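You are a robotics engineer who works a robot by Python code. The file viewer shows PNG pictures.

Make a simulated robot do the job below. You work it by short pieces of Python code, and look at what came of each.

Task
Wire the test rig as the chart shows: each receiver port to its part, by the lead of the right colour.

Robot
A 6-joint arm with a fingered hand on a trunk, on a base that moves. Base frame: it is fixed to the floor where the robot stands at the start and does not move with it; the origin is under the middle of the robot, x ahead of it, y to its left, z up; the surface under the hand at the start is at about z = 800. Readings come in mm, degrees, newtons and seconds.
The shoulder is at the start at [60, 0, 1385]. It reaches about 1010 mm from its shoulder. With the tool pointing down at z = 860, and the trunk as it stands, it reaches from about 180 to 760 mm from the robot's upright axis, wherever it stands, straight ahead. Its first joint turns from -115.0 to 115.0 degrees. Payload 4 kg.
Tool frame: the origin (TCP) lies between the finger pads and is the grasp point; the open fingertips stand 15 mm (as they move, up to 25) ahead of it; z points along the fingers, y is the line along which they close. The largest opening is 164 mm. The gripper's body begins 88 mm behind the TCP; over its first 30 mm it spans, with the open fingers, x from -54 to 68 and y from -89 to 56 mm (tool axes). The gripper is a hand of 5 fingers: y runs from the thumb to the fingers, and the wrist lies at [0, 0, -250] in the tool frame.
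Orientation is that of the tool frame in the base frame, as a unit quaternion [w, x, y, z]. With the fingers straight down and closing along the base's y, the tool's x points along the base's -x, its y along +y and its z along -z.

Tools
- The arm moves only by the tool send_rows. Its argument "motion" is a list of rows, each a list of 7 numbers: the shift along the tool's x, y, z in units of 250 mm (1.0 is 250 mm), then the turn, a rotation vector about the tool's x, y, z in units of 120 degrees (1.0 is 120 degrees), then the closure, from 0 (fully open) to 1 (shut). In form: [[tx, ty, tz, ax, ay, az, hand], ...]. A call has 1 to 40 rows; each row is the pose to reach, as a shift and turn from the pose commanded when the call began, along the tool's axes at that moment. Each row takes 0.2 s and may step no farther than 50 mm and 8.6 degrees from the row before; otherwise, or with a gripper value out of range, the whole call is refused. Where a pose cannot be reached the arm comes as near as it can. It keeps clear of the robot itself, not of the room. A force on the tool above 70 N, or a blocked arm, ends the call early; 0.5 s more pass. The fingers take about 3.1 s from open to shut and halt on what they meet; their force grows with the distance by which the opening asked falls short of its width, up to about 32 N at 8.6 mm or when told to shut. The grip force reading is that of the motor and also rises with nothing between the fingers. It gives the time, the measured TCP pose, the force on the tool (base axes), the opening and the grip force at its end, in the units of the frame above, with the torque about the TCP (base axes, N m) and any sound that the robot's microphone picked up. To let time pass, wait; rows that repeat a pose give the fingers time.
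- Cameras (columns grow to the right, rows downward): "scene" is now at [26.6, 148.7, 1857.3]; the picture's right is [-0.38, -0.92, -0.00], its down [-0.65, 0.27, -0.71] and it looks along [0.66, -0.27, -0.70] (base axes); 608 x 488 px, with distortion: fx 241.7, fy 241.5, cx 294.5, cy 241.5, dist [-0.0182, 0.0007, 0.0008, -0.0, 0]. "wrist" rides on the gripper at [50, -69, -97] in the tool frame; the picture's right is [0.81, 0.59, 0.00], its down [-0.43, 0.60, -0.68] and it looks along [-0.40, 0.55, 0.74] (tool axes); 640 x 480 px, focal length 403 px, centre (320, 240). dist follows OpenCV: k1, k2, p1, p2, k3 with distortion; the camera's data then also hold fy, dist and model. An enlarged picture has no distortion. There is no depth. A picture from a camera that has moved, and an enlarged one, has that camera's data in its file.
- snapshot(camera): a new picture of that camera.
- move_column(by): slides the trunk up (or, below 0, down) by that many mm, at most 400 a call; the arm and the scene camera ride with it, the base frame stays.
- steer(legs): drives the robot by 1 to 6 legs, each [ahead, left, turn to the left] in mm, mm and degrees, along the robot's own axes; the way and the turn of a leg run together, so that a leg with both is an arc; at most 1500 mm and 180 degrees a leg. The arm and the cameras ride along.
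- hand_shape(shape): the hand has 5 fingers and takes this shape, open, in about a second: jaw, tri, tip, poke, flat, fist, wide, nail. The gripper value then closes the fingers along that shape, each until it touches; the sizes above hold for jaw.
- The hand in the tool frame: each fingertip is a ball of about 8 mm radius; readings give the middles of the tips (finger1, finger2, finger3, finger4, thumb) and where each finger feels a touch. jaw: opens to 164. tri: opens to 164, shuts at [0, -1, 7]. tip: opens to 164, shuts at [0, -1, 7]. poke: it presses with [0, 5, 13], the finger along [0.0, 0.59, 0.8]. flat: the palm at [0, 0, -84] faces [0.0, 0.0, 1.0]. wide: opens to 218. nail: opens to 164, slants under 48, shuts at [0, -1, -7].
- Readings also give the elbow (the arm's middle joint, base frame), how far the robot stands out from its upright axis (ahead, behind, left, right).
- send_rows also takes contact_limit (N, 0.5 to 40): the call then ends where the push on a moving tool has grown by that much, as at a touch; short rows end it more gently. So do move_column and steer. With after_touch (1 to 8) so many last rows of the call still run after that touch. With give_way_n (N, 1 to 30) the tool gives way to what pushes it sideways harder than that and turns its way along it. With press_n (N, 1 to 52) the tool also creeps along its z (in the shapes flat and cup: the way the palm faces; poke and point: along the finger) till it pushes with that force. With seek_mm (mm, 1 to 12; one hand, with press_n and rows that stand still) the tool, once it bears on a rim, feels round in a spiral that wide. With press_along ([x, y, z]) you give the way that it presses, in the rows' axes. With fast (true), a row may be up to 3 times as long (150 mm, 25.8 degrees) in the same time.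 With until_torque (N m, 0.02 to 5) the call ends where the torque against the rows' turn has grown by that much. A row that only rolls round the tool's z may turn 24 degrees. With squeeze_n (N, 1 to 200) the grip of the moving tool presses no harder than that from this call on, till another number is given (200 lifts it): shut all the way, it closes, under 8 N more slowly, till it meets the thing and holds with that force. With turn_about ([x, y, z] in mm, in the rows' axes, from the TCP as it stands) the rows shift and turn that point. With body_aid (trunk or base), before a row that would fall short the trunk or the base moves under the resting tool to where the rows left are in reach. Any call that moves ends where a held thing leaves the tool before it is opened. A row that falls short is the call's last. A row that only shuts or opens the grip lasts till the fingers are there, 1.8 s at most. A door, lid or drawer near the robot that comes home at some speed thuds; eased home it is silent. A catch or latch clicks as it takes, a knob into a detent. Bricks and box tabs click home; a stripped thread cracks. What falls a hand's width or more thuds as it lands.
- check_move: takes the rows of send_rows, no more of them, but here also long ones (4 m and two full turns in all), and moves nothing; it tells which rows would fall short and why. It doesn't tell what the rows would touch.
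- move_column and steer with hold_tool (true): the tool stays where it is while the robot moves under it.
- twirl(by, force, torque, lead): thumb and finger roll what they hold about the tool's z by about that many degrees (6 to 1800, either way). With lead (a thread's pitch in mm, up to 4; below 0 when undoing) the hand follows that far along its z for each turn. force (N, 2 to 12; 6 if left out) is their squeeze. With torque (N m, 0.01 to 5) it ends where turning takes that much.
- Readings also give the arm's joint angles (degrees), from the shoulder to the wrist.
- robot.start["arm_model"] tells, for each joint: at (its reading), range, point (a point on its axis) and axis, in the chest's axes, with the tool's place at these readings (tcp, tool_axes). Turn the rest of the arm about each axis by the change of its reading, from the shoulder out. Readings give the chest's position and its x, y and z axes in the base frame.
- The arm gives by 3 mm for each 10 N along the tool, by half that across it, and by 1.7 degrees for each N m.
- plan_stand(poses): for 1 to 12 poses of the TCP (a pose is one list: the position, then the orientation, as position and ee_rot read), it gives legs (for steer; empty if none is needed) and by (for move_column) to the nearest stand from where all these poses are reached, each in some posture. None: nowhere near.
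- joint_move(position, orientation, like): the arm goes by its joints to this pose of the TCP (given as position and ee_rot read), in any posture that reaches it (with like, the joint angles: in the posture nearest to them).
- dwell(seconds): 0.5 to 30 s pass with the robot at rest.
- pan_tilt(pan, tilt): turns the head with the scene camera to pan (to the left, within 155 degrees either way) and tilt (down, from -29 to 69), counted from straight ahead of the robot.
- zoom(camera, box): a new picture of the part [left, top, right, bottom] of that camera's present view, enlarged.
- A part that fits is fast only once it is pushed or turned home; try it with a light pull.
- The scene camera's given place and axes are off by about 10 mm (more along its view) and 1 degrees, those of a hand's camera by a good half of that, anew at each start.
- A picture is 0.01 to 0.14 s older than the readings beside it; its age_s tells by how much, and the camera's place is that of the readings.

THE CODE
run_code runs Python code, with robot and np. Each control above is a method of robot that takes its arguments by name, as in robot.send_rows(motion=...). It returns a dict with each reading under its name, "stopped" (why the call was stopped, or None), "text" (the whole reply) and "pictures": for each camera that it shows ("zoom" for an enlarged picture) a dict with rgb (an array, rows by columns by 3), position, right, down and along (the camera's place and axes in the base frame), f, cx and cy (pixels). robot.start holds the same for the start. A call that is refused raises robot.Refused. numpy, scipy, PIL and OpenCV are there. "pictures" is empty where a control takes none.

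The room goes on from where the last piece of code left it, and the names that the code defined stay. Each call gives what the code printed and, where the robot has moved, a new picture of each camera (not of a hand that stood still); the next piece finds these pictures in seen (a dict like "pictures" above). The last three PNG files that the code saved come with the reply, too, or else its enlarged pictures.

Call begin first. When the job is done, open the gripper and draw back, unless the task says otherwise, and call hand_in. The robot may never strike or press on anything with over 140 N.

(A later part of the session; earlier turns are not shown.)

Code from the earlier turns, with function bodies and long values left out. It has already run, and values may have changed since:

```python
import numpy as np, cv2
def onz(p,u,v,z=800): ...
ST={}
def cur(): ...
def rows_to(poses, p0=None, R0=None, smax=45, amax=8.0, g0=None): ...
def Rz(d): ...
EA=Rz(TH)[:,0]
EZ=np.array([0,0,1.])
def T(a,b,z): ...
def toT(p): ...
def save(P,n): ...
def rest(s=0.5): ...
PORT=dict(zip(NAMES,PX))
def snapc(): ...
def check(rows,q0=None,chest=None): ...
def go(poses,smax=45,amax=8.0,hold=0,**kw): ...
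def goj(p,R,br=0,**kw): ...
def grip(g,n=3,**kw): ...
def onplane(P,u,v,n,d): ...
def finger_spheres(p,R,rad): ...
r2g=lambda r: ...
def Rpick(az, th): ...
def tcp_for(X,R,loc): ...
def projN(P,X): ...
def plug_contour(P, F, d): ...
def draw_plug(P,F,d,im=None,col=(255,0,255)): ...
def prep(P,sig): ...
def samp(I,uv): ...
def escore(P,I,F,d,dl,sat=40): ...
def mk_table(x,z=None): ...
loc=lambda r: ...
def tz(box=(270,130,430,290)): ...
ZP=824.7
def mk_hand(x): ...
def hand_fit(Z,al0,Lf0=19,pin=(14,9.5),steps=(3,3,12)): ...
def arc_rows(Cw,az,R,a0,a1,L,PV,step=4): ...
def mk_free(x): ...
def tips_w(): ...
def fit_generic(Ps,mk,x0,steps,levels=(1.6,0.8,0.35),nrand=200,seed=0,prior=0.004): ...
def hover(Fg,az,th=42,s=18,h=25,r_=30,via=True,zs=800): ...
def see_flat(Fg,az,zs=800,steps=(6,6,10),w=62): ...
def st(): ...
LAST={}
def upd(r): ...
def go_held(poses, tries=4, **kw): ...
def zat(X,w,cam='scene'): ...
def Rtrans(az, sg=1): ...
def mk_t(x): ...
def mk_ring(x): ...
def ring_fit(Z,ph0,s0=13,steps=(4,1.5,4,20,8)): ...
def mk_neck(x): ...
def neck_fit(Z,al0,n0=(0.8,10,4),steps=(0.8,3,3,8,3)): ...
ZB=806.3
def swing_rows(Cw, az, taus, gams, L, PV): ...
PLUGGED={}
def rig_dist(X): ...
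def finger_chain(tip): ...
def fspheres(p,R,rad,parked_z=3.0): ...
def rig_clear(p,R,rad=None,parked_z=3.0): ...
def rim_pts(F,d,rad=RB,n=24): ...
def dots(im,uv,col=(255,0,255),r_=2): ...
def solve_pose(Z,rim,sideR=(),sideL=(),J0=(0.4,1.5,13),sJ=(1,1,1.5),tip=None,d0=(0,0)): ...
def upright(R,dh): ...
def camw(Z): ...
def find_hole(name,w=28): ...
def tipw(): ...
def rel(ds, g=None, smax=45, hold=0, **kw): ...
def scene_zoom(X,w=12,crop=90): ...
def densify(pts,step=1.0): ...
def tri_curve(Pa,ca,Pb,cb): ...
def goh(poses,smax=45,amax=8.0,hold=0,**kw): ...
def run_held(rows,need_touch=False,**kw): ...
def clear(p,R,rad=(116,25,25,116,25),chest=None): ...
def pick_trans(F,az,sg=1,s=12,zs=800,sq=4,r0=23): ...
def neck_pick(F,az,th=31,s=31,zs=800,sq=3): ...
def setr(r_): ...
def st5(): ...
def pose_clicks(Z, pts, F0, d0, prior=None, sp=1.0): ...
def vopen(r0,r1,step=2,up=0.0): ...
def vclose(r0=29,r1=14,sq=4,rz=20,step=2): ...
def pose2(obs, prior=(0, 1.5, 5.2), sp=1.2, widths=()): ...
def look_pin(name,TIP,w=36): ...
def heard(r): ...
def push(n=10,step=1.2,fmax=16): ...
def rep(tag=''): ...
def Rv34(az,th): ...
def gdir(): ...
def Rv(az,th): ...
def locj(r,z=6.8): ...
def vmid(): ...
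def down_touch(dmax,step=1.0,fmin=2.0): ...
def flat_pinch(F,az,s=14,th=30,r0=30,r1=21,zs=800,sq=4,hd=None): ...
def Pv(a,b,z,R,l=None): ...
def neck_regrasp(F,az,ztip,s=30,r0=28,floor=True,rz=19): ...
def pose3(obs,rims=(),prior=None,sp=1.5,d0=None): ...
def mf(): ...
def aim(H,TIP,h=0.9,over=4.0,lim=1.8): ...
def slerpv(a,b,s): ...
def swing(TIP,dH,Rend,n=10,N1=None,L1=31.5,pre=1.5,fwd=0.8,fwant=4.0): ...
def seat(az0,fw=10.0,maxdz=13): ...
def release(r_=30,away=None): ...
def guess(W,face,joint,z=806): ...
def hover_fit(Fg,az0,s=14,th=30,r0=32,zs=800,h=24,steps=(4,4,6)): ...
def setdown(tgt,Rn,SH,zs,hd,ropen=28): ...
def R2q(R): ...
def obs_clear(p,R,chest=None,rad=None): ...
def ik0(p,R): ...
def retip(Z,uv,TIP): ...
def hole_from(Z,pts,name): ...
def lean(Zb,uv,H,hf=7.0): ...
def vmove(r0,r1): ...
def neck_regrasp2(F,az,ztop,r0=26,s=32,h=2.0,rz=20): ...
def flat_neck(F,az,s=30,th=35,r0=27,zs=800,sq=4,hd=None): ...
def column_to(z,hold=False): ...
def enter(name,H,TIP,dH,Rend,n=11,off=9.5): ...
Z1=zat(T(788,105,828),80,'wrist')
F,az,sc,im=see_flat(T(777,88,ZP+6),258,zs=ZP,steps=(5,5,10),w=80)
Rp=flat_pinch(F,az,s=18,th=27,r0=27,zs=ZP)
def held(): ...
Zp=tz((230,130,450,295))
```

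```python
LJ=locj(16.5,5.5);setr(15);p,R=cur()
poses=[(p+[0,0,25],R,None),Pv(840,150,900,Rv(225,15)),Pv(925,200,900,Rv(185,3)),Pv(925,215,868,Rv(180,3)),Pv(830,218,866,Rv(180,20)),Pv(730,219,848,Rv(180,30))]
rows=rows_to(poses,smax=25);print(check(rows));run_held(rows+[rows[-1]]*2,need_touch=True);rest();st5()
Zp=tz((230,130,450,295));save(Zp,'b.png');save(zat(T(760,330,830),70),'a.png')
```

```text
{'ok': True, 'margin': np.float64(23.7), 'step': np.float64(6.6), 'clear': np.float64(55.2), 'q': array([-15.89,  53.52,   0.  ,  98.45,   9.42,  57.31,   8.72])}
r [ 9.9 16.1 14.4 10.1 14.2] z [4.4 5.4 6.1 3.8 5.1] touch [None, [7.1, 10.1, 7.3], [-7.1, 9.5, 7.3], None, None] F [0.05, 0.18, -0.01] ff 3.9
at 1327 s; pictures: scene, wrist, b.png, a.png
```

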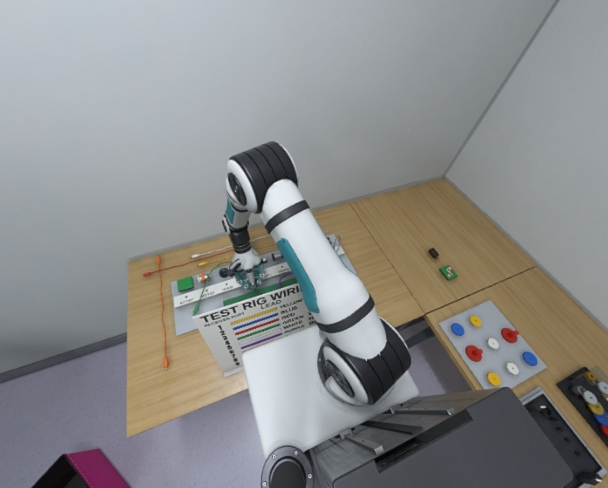

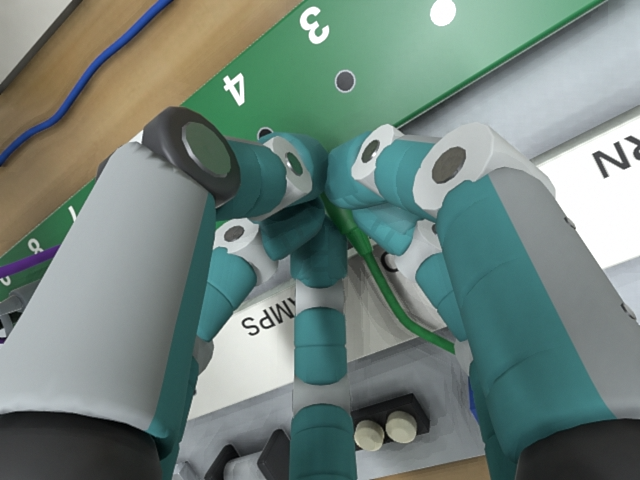

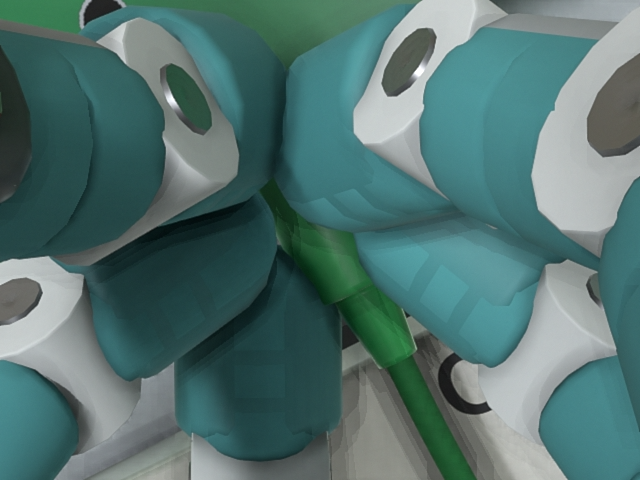

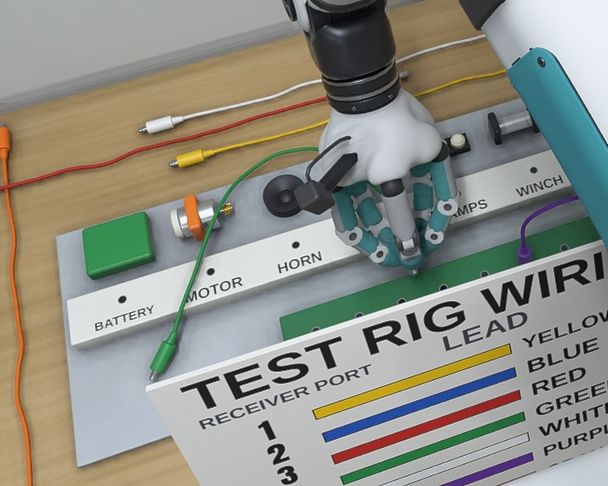

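```python
Fh,dh,e=pose_clicks(Zp,[(-24,(352,285)),(-34,(397,357))],[0,0,12],-gdir()*0.87+[0,0,.5],prior=locj(15,6.8),sp=0.7);print(Fh,dh,e);SH=Fh-24*dh
F,az,sc=setdown(T(711.5,219,ZP+6),Rv(180,30),SH,ZP,180,ropen=27)
c,im=find_hole('3');edge=toT(c)[0]+24;print(edge,toT(F-Rz(az)@EA*24))
```

```text
[-1.95 -4.04 20.63] [-0.11 -0.76  0.64] 0.20636410218398982
down 3.0 [707.92 218.22 835.97]
r [ 9.9 16.1 14.4 10.1 14.2] z [4.4 5.4 6.1 3.8 5.1] touch [None, [6.5, 10.2, 7.0], [-7.2, 10.0, 6.9], None, None] F [0.5, 0.1, 1.7] ff 4.0
None
r [26.7 27.7 26.1 26.9 27.2] z [7.7 6.4 6.2 6.8 7.8] touch None F [-0.31, 0.64, -0.01] ff 0.1
fit [690.58 224.45 830.7 ] 159.7 0.34 [710.25 217.37 834.9 ]
hole 3 [4.18 3.55 3.15] 0.14
712.4767014031851 [713.09 216.13 830.7 ]
at 1335 s; pictures: scene, wrist, a.png
```

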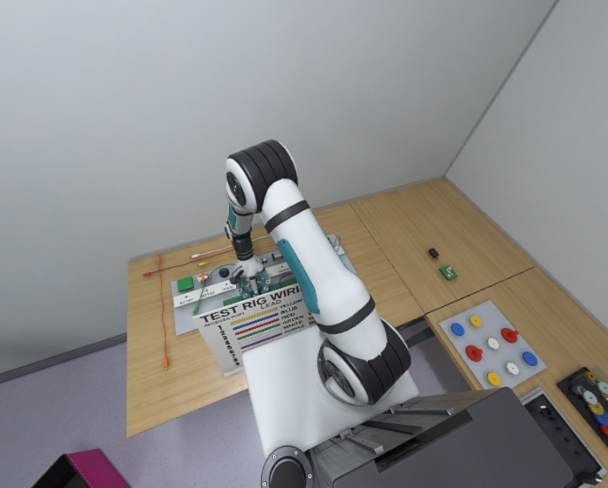

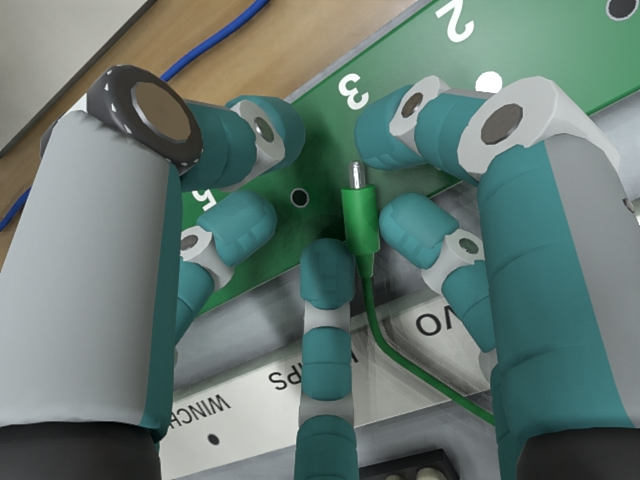

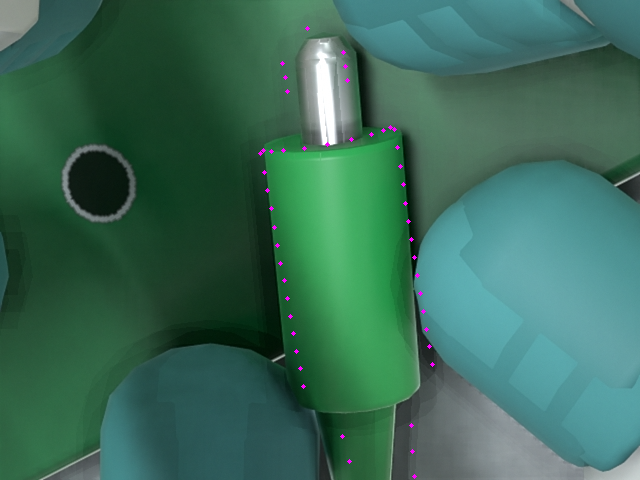

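```python
Zc=zat(T(700,220,830),80,'wrist');F=onz(Zc,*projN(Zc,F),ZP+6)
W=snapc();Fg,az=guess(W,(359,187),(366,276),ZP+6);print(toT(Fg),az)
rel([EZ*1.0+EA*4],hold=0)
im=neck_regrasp(Fg,az,ZP+1.5,s=31,r0=27,floor=False,rz=20);save(im,'a.png');save(tz((230,90,430,290)),'b.png')
```

```text
[691.31 225.05 830.7 ] 154.43679751636887
at [718.86 210.34 825.4 ] want [719.28 211.67 830.7 ]
None
r [14.4 13.5 15.4 13.  15.7] z [5.6 5.7 6.3 4.4 6.5] touch [[8.2, -4.8, 10.5], [3.7, 6.6, 5.2], [-4.5, 8.7, 1.3], [-6.5, 0.1, 4.8], [2.8, -12.5, 11.8]] F [-1.2, 0.7, 2.8] ff 4.0
at 1341 s; pictures: scene, wrist, a.png, b.png
```

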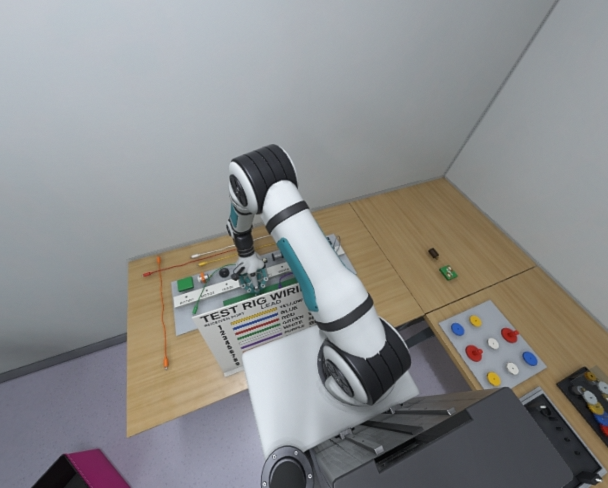

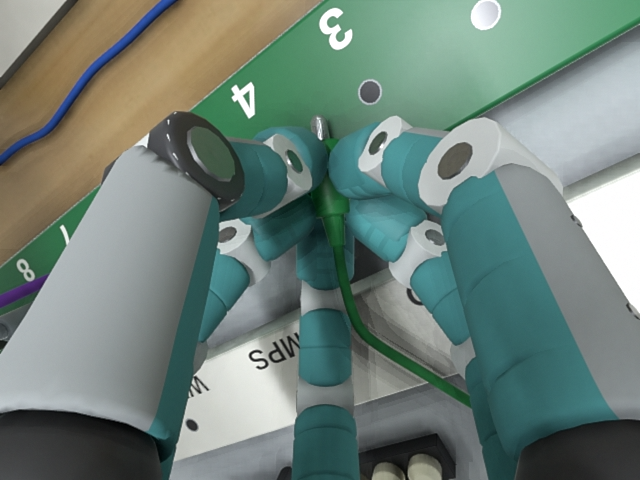

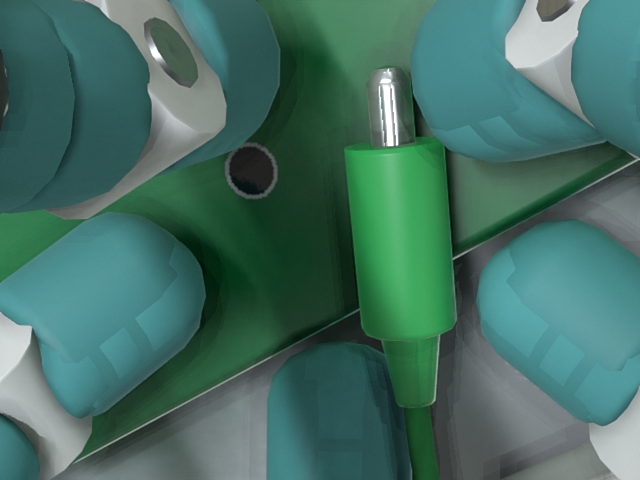

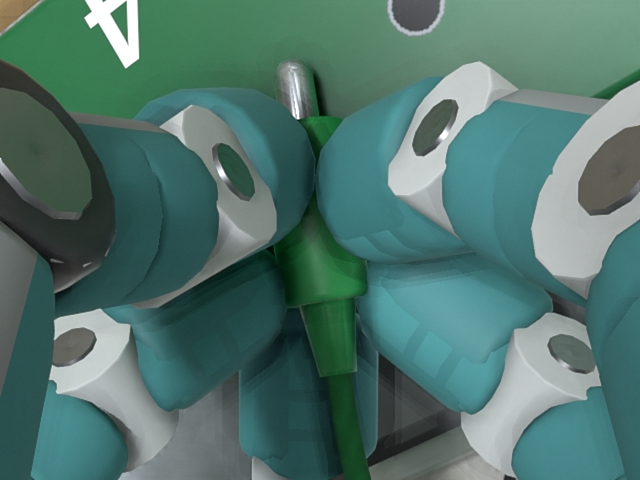

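```python
st5()
rel([EZ*4,EZ*10,EZ*25],smax=4,hold=2);rest();st5()
print(vmid())
Z=tz((220,100,440,290));save(Z,'a.png')
print(LAST['text'][-900:])
```

```text
r [14.4 13.5 15.4 13.  15.7] z [5.6 5.7 6.3 4.4 6.5] touch [[8.2, -4.8, 10.5], [3.7, 6.6, 5.2], [-4.5, 8.7, 1.3], [-6.5, 0.1, 4.8], [2.8, -12.5, 11.8]] F [-1.2, 0.7, 2.8] ff 4.0
stop: stopped in row 8: the held thing left the tool; the commanded pose is 
r [10.3  8.  10.   8.4  8. ] z [11.8 11.  10.8 11.3 10.4] touch None F [0.14, -0.02, 0.35] ff 3.8
[712.07 209.29 849.8 ]
t: 1345.3
position: [739.6, -51.9, 863.1]
ee_rot: [-0.216, 0.793, 0.55, -0.148]
wrist_force: [1.0, -0.6, -0.1]
mean force: [0.14, -0.02, 0.35]
torque: [0.02, -0.03, -0.06]
finger_gap: 0.0
finger_force: 3.8
shape: jaw
fingertips: [[10.1, -2.1, 11.8], [3.5, 7.2, 11.0], [-5.8, 8.2, 10.8], [-7.9, -2.9, 11.3], [0.3, -8.0, 10.4]]
joint angles: [-15.3, 52.1, 0.0, 100.9, 9.5, 56.7, 8.0]
elbow: [638.2, -79.3, 1424.0]
trunk travel left (down, up): [-765.0, 225.0]
robot x, y, heading: [282.4, -31.6, -20.7]
stands out: [621.0, 323.0, 314.0, 308.0]
chest position: [284.3, -28.3, 1236.8]
chest axes: [[0.9368, -0.3499, -0.0018], [0.3499, 0.9368, -0.0014], [0.0021, 0.0007, 1.0]]
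head pan, tilt: [-20.1, 54.9]
at 1345 s; pictures: scene, wrist, a.png
```

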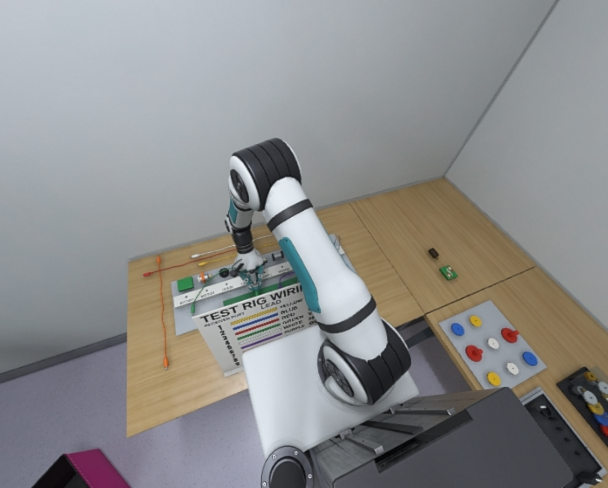

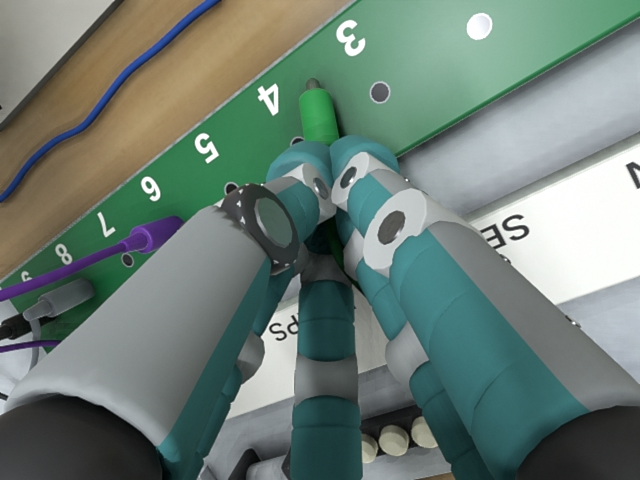

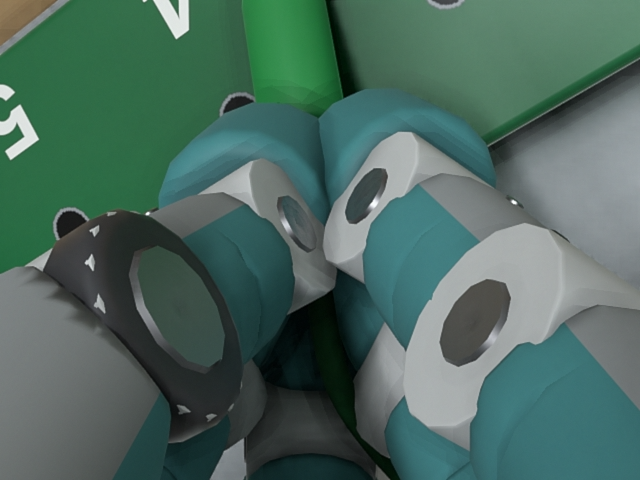

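```python
Z=tz((250,50,400,165));save(Z,'a.png')
p,R=cur()
S=zat(p,30,'scene');save(S,'b.png')
Z2=tz((260,190,420,340));save(Z2,'c.png')
st5()
```

```text
r [10.3  8.  10.   8.4  8. ] z [11.8 11.  10.8 11.3 10.4] touch None F [0.14, -0.02, 0.35] ff 3.8
at 1350 s; pictures: a.png, b.png, c.png
```

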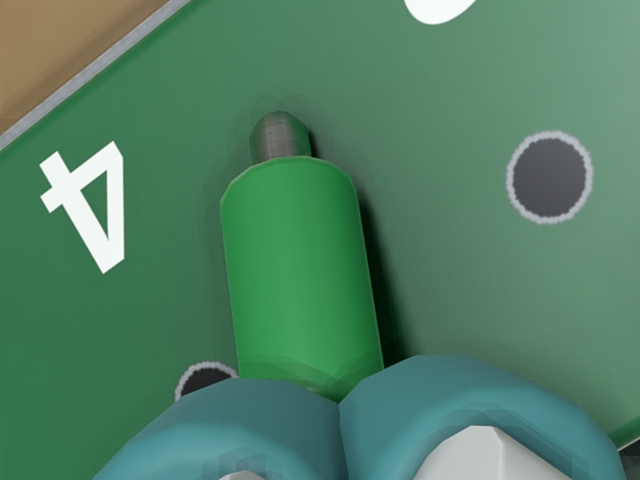

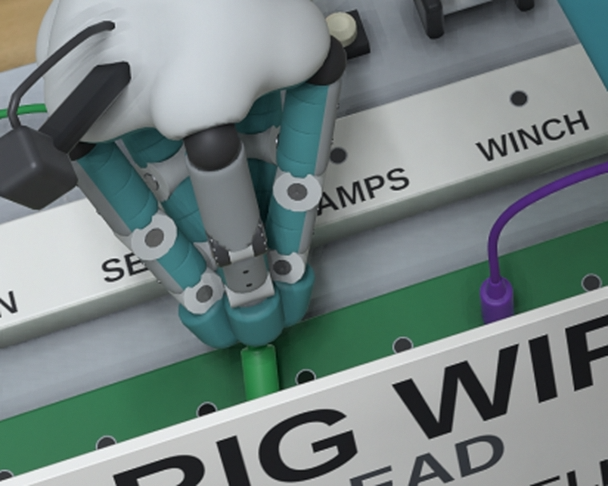

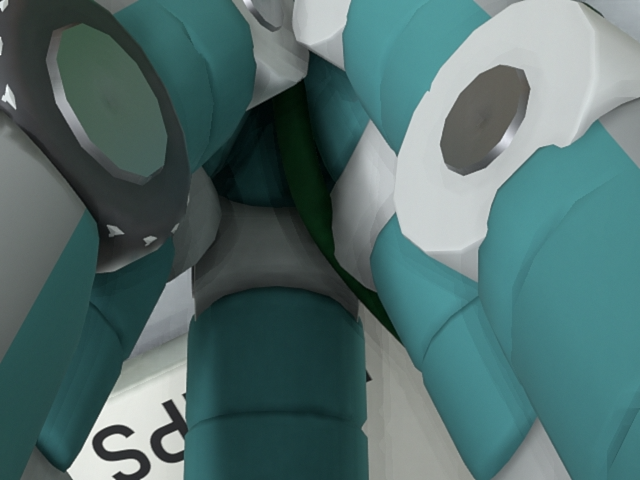

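```python
rel([EZ*5,EZ*15],smax=3,hold=2);rest();st5()
print(vmid())
Z=tz((250,50,400,165));save(Z,'a.png')
p,R=cur()
S=zat(p,30,'scene');save(S,'b.png')
```

```text
r [10.3  8.  10.   8.4  8. ] z [11.8 11.  10.8 11.3 10.4] touch None F [-0.36, -0.03, -0.03] ff 3.3
[713.6  209.52 863.8 ]
at 1356 s; pictures: scene, wrist, a.png, b.png
```

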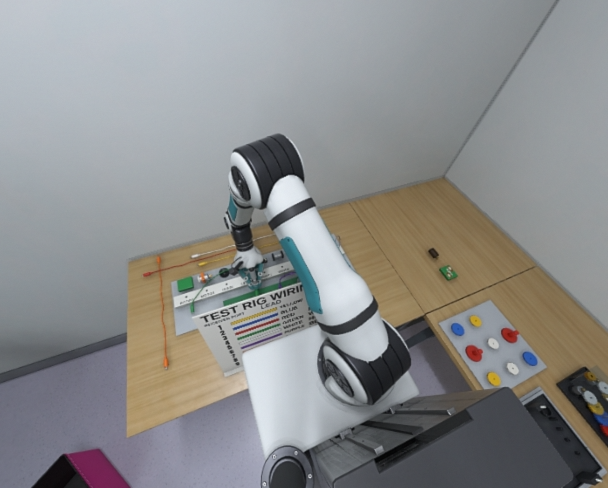

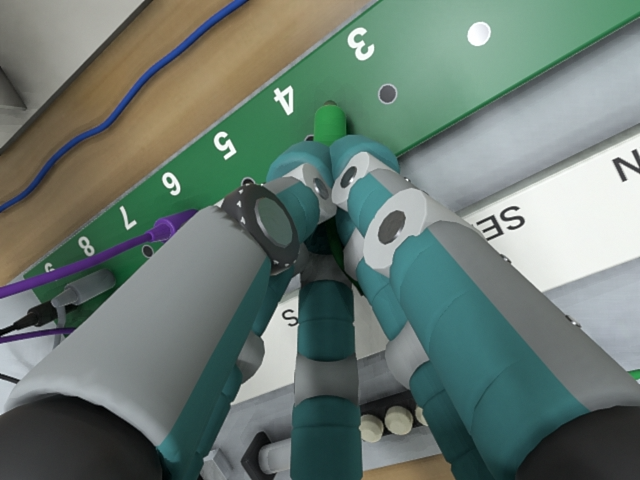

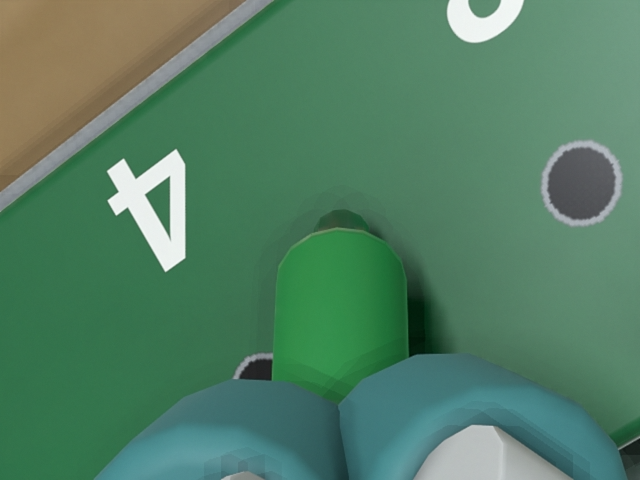

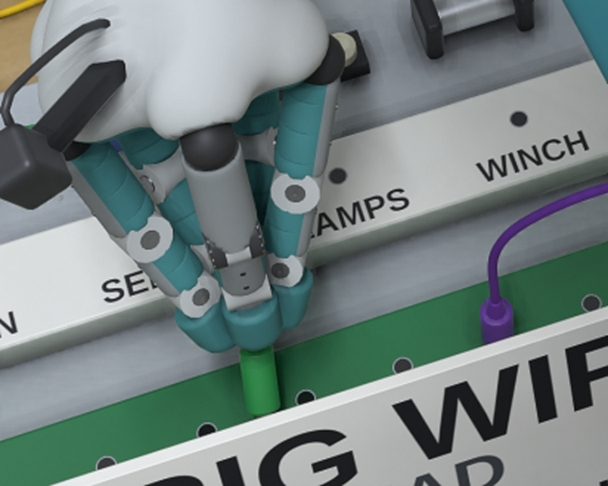

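```python
rel([EZ*5,EZ*15],smax=3,hold=2);rest();st5()
print(vmid())
Z=tz((250,50,400,165));save(Z,'a.png')
p,R=cur()
S=zat(p,30,'scene');save(S,'b.png')
```

```text
r [10.3  8.  10.   8.4  8. ] z [11.8 11.  10.8 11.3 10.4] touch None F [0.14, 0.04, 0.17] ff 4.4
[712.25 209.44 878.9 ]
at 1358 s; pictures: scene, wrist, a.png, b.png
```

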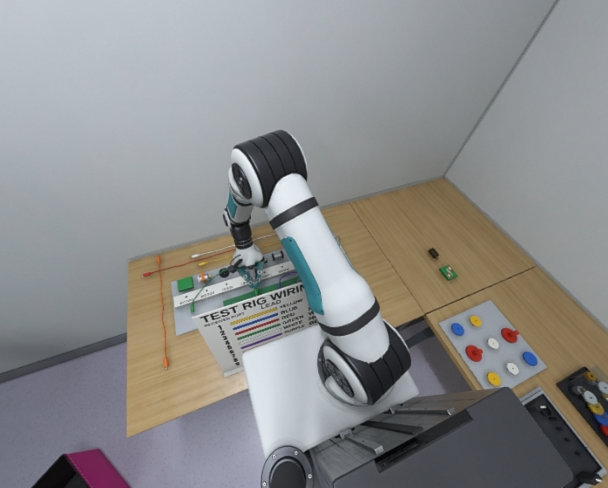

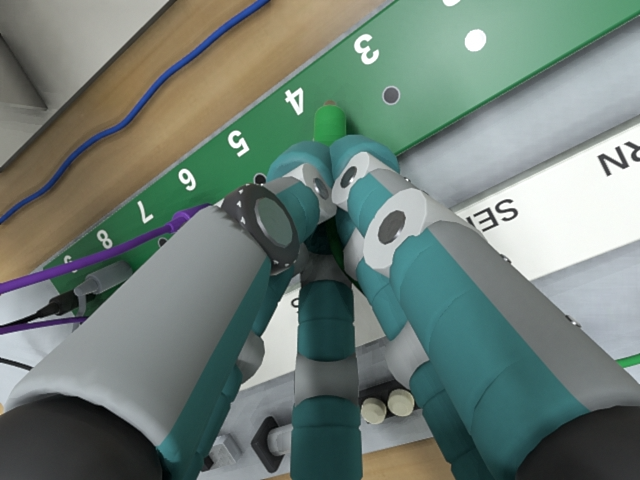

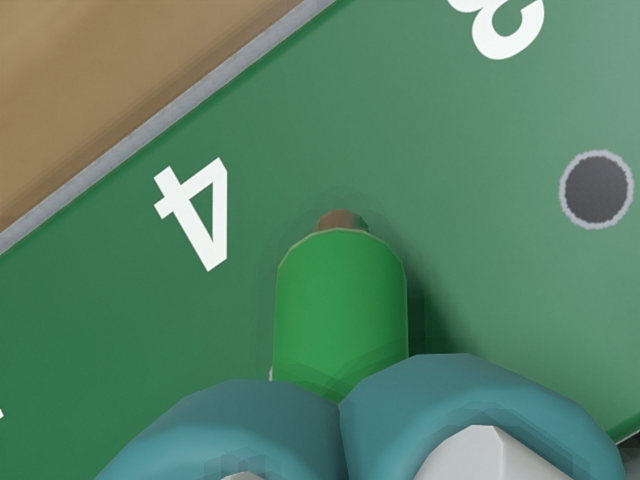

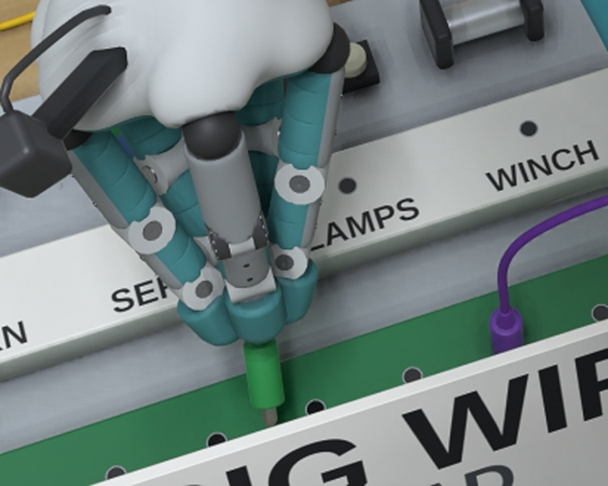

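```python
TIP=np.array([-1,0,50.]);print(toT(PORT['WINCH']),ST['joint angles'])
Pt=lambda a,b,z,R:(tcp_for(T(a,b,z),R,TIP),R,None)
goh([Pt(720,200,865,Rv(190,22)),Pt(760,160,865,Rv(220,10)),Pt(771,100,860,Rv(245,2)),Pt(771,86,845,Rv(245,0))],smax=12,amax=4,hold=2);rest();st5()
Z=tz((250,50,400,165));save(Z,'a.png')
p,R=cur()
S=zat(p,30,'scene');save(S,'b.png');print(ST['joint angles'])
```

```text
[771.03  86.28 824.69] [-15.3, 48.2, 0.0, 102.6, 9.2, 58.8, 8.5]
r [10.3  9.2 10.   8.4  8. ] z [11.8 11.4 10.8 11.3 10.4] touch None F [-0.25, -0.28, -0.19] ff 3.6
[-1.7, 35.5, 0.0, 120.8, 0.4, 23.8, -63.6]
at 1364 s; pictures: scene, wrist, a.png, b.png
```

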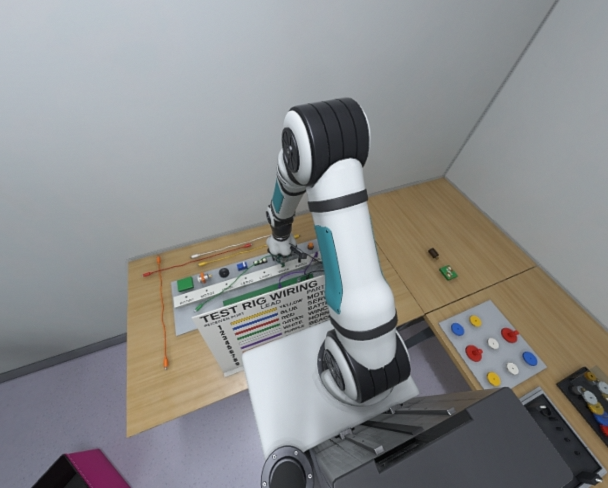

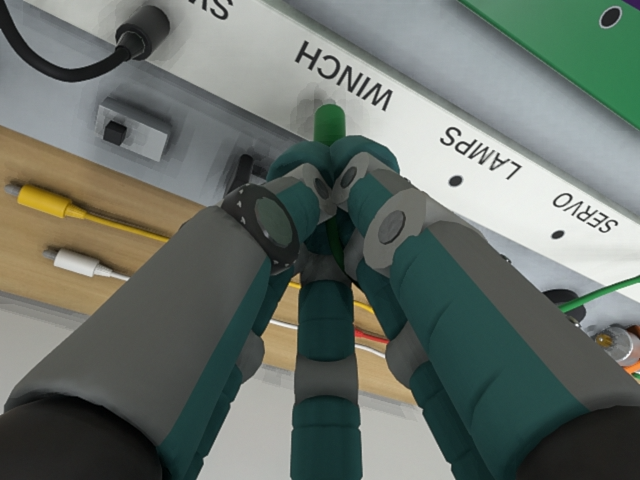

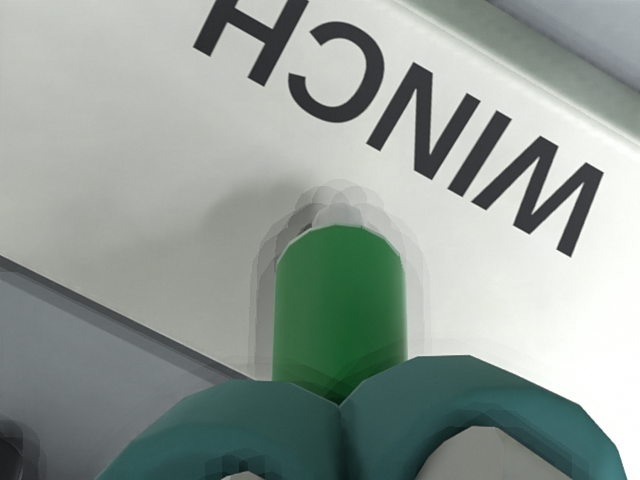

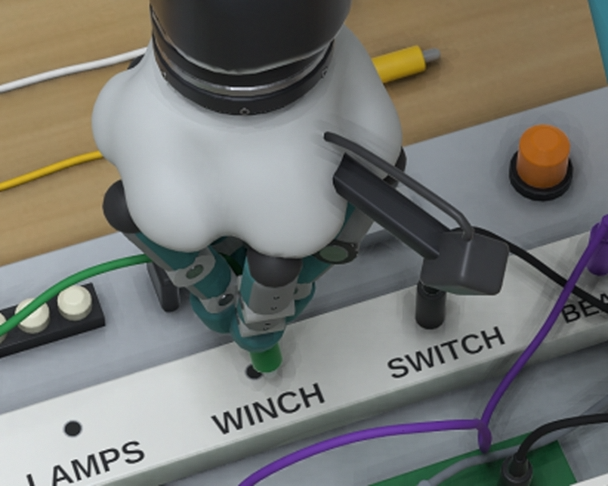

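```python
Za=tz((300,85,360,130));save(Za,'b.png')
g_=cur()[1]@np.array([.81,.59,0]);g_[2]=0;g_/=np.linalg.norm(g_)
rel([g_*12-EZ*6],smax=4,hold=2);rest()
H,im=find_hole('WINCH');save(im,'a.png')
Zb=tz((300,85,360,130));save(Zb,'c.png')
```

```text
hole WINCH [1.16 0.33 3.27] 0.55
at 1368 s; pictures: scene, wrist, b.png, a.png, c.png
```

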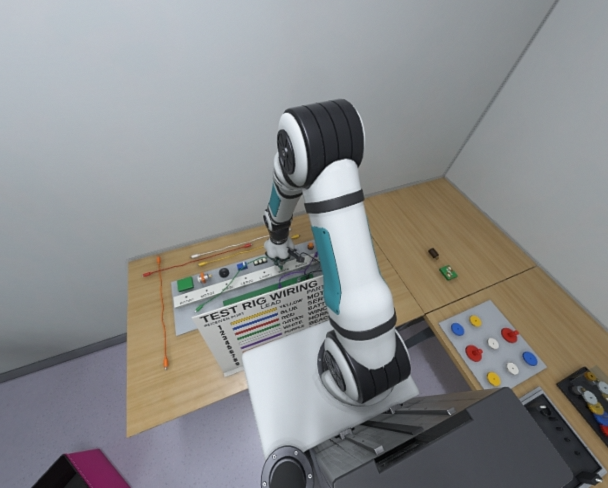

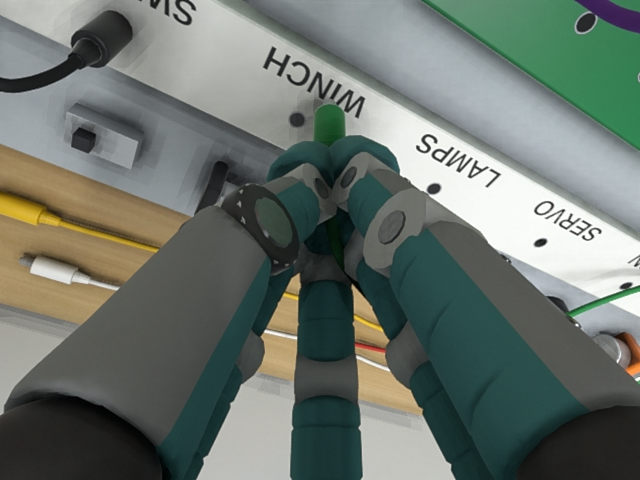

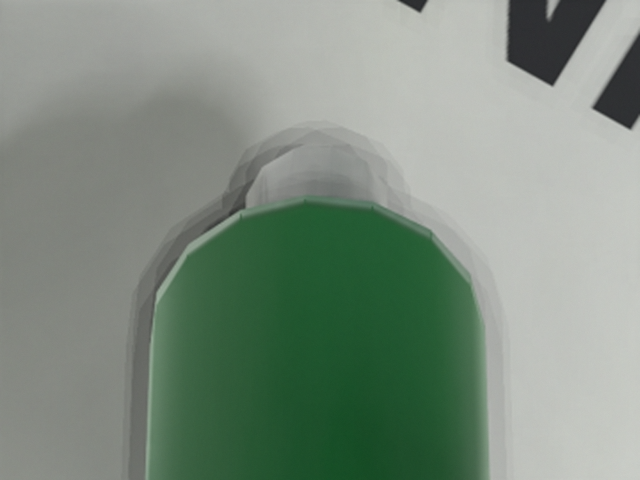

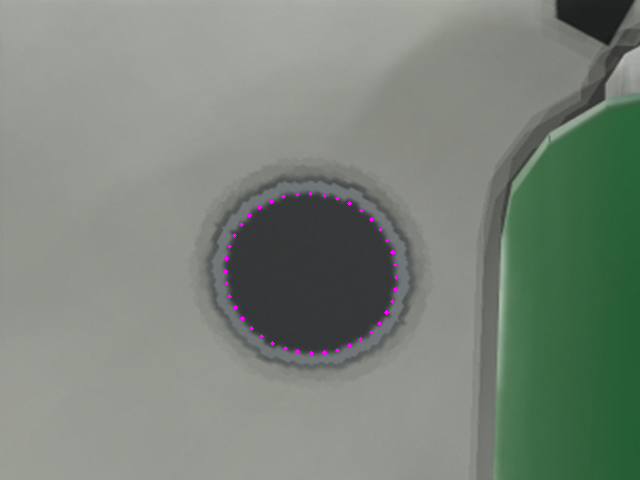

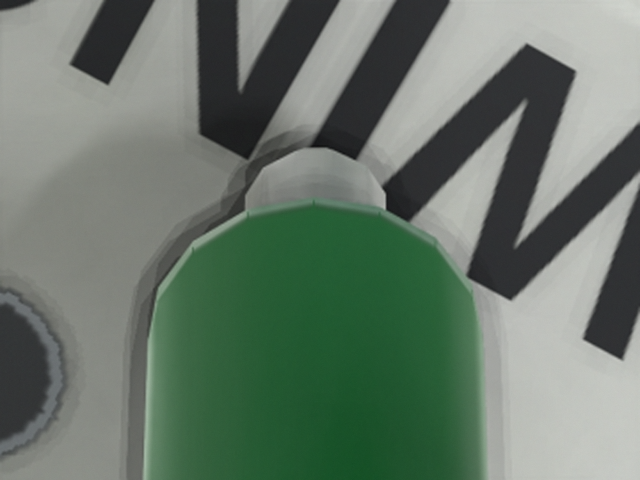

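```python
F,d=pose3([(Zb,6.9,(316,216))],rims=[(Zb,0,6.0,[(316,199),(244,212),(192,246),(156,294),(384,208),(440,243),(474,288),(150,340),(484,335)])],prior=[-0.5,0,10],sp=0.7)
TIP=F+6.9*d;dH=d
p,R=cur();print(toT(p+R@TIP),toT(R@d))
```

```text
F [ 6.33 -6.16 48.2 ] d [ 0.16 -0.16  0.97] tilt 13.2 tip [ 7.46 -7.27 54.91] J [ 0.78 -0.69 15.1 ] res 0.87
[755.22  93.31 835.11] [-0.22 -0.07 -0.97]
at 1368 s; pictures: none, as the robot has not moved
```

```python
p,R=cur()
S=zat(p+R@F,12,'scene');im=S['rgb'].copy()
print(projN(S,H),projN(S,p+R@F),projN(S,p+R@TIP),projN(S,p+R@(F-24*d)))
save(im,'a.png');save(draw_plug(S,p+R@F,R@d),'b.png')
```

```text
[306.21 222.56] [298.39 245.04] [302.49 260.98] [283.81 188.37]
at 1372 s; pictures: a.png, b.png
```

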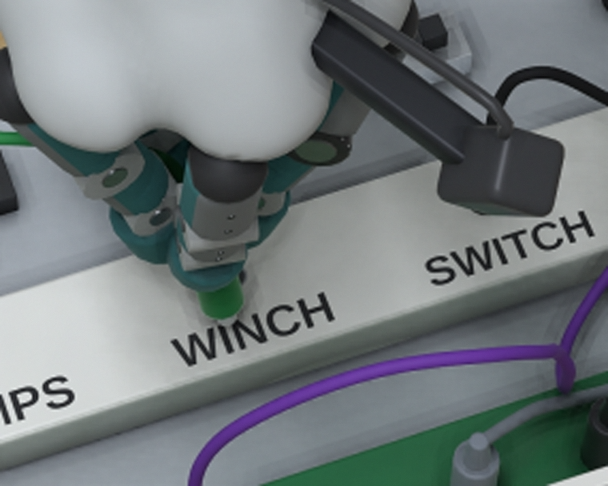

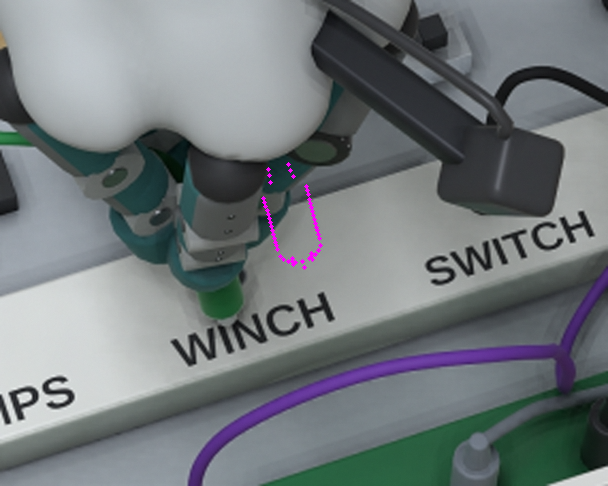

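```python
p,R=cur();t=H+EZ*9-(p+R@TIP);rel([t],smax=4,hold=2);rest()
Z,W,H2=look_pin('WINCH',TIP);print(toT(H2-H))
```

```text
hole [-0.16  1.37] 0.55 tip px [321.98 311.54]
[-1.32  1.04  0.  ]
at 1378 s; pictures: scene, wrist, a.png
```

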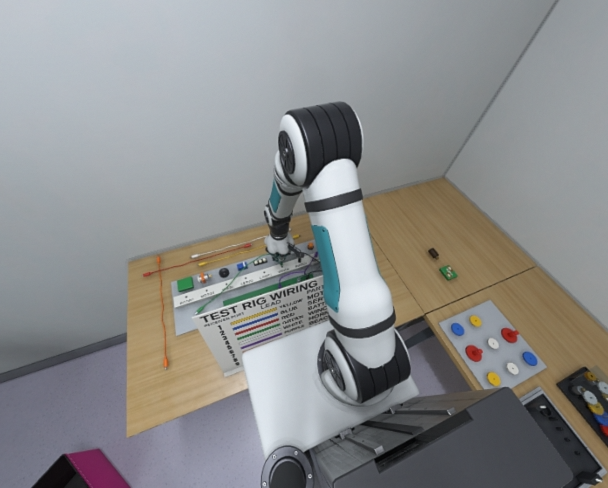

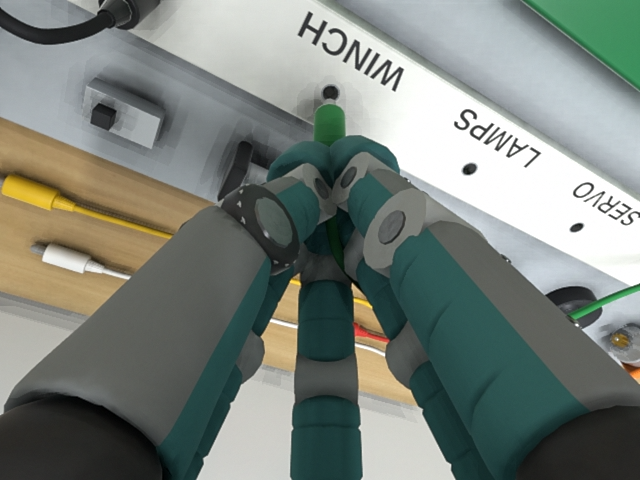

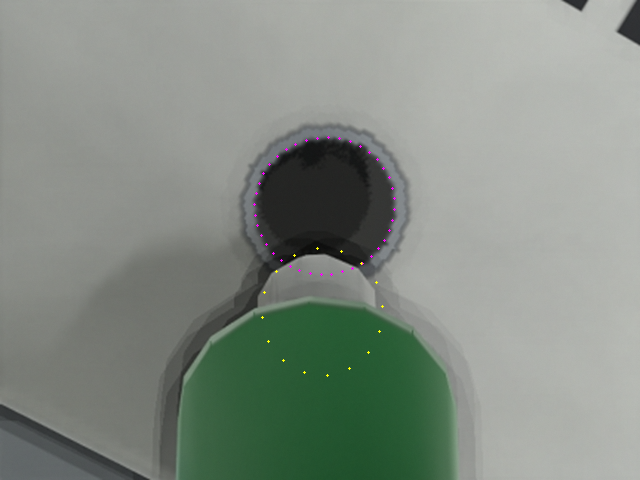

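```python
TIP=retip(Z,(317,314),TIP);H=H2
s_=aim(H,TIP,h=0.6,over=2.5,lim=1.0);st5()
Zh=tz((285,70,385,145));save(Zh,'a.png')
p,R=cur();J=p+R@np.array([0.8,-0.7,15]);e=(H-J)*[1,1,0];print(toT(e))
rel([e*0.5-EZ*0.7,e-EZ*1.5],smax=2,hold=2);st5()
Zh2=tz((285,80,385,155));save(Zh2,'b.png')
```

```text
t [-0.92  0.01 -9.06] los 25.0
along -2.4 [0.28 0.57 1.84]
r [10.3  9.2 10.   8.4  8. ] z [11.8 11.4 10.8 11.3 10.4] touch None F [0.46, 0.44, 1.84] ff 4.2
[-8.33 -3.03 -0.  ]
r [10.3  9.2 10.   8.4  8. ] z [11.8 11.4 10.8 11.3 10.4] touch None F [0.26, 0.02, 3.59] ff 3.9
at 1381 s; pictures: scene, wrist, a.png, b.png
```

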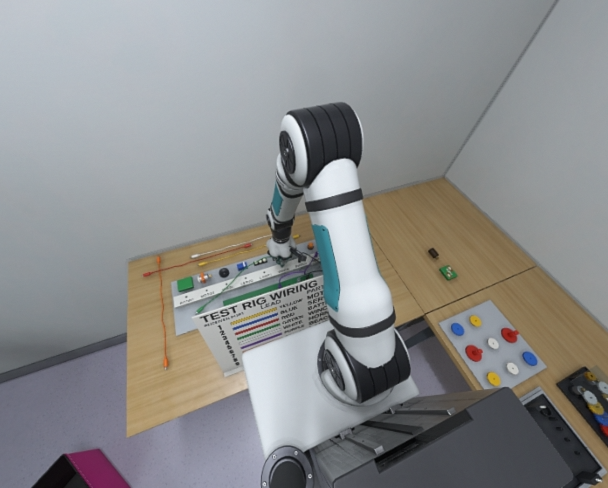

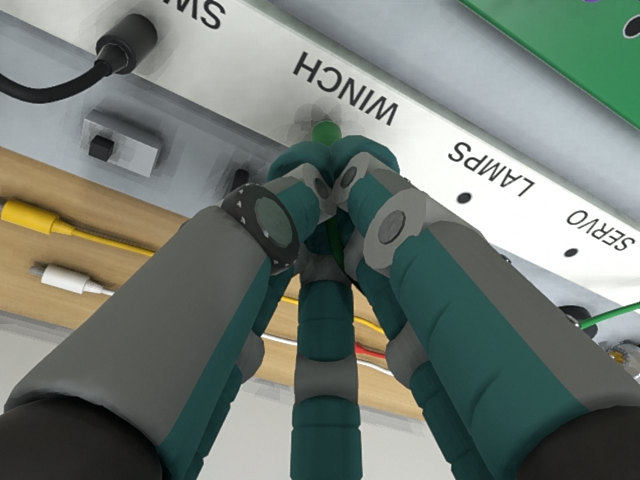

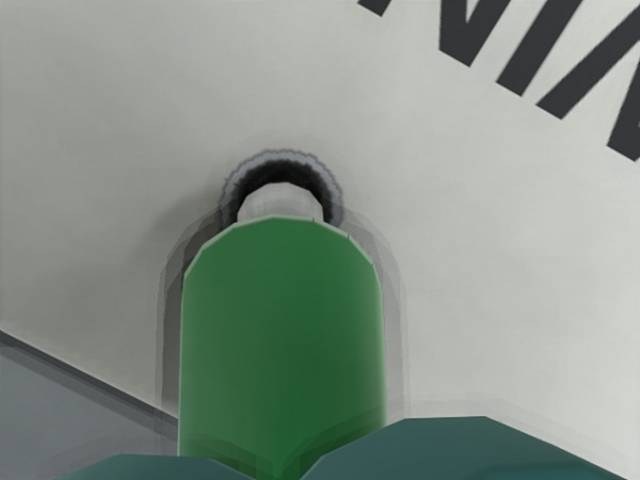

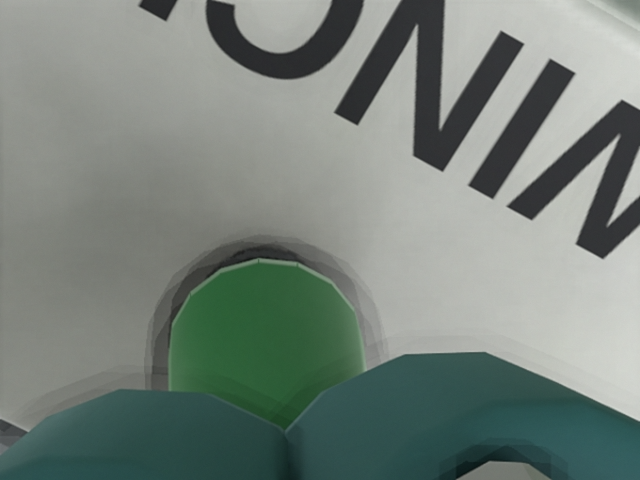

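```python
ok=seat(200,fw=10,maxdz=20);st5()
Zh2=tz((275,80,385,165));save(Zh2,'a.png')
```

```text
(0, 0) 8.7 [-0.2 -0.2  7.3] True
seated [ 1.  -0.2 10.8] [772.91  86.04 867.5 ]
r [ 8.5  8.3 10.   8.4  8. ] z [10.6 11.3 10.8 11.3 10.4] touch [[4.1, 1.0, 12.5], None, None, None, None] F [0.9, -0.5, 10.8] ff 4.4
at 1386 s; pictures: scene, wrist, a.png
```

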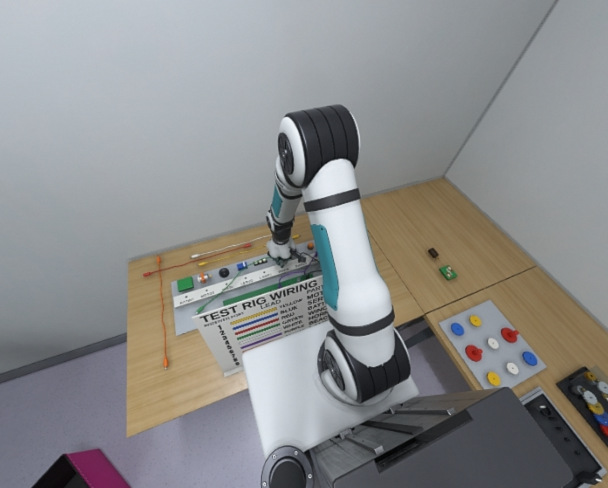

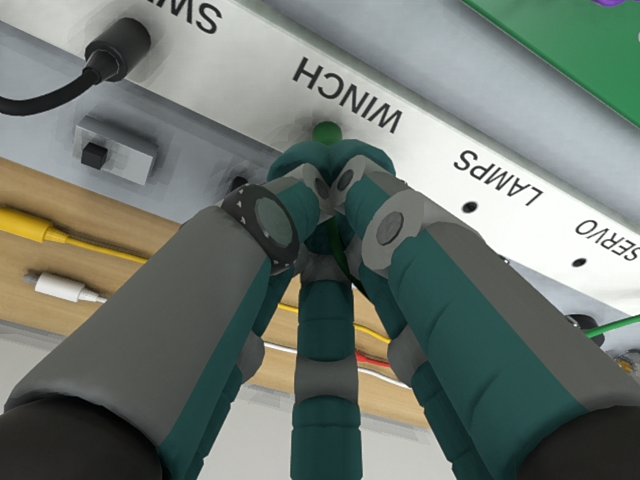

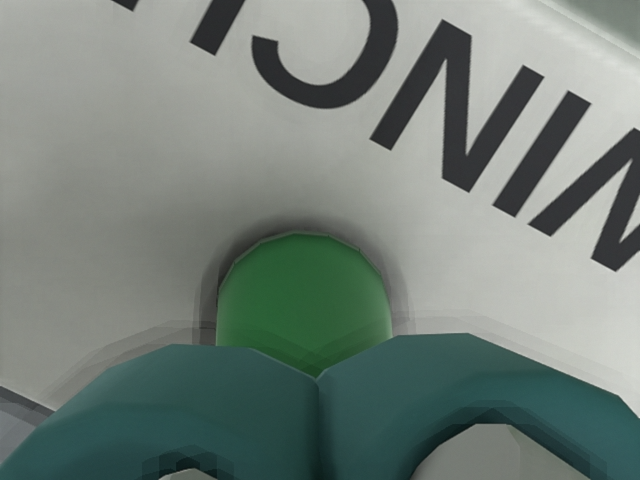

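```python
PLUGGED['WINCH']='green';rel([EZ*3]);release(26)
p,R=cur();print(toT(p))
Rn=Rv(200,10);go([(T(760,200,1000),Rv(230,5),None),(T(740,400,960),Rn,r2g(33))],hold=2);setr(33);rest()
S=zat(T(730,330,820),55,'scene');save(S,'a.png')
```

```text
r [25.6 26.2 26.3 26.6 25.4] z [7.6 7.1 6.5 7.  7.2] touch None F [0.46, -0.69, 1.1] ff 0.0
r [25.6 26.2 26.3 26.6 25.4] z [7.6 7.1 6.5 7.  7.2] touch None F [0.07, 0.15, 0.32] ff 0.1
[762.25  69.44 999.9 ]
at 1395 s; pictures: scene, wrist, a.png
```

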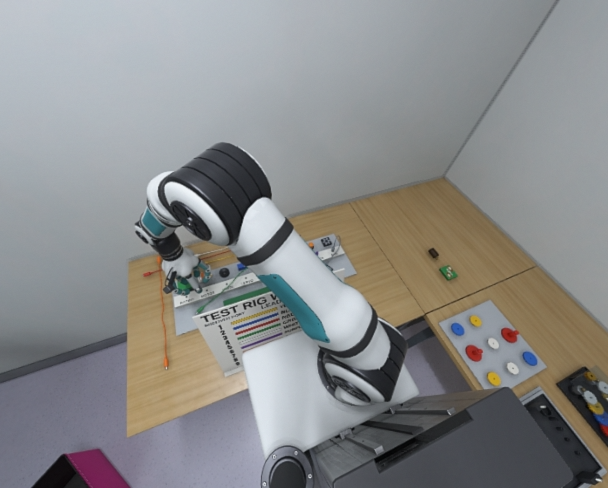

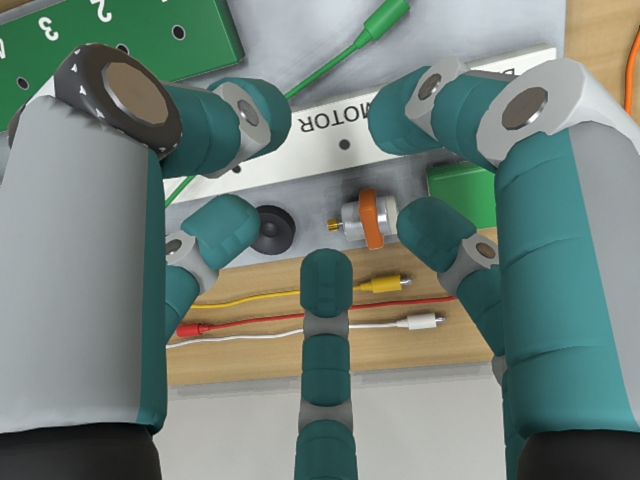

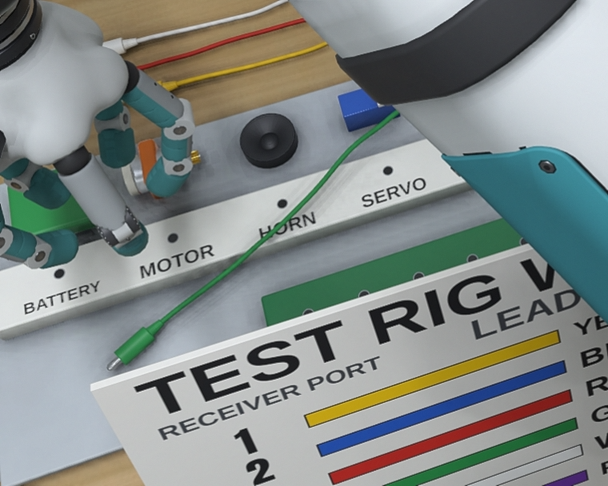

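```python
W=snapc();Fg,az=guess(W,(404,4),(358,44),ZB+6);print(toT(Fg),az)
go([(T(715,410,900),Rv(az,20),None)],hold=1)
F,az,sc=hover_fit(Fg,az,s=16,th=30,r0=29,zs=ZB,h=28)
print(ST['joint angles'])
```

```text
[703.48 439.56 812.3 ] 114.95147207911795
fit [700.73 437.65 812.3 ] 119.3 0.49
[-31.3, 50.9, 0.0, 104.6, 58.5, 35.8, 44.7]
at 1400 s; pictures: scene, wrist, a.png
```

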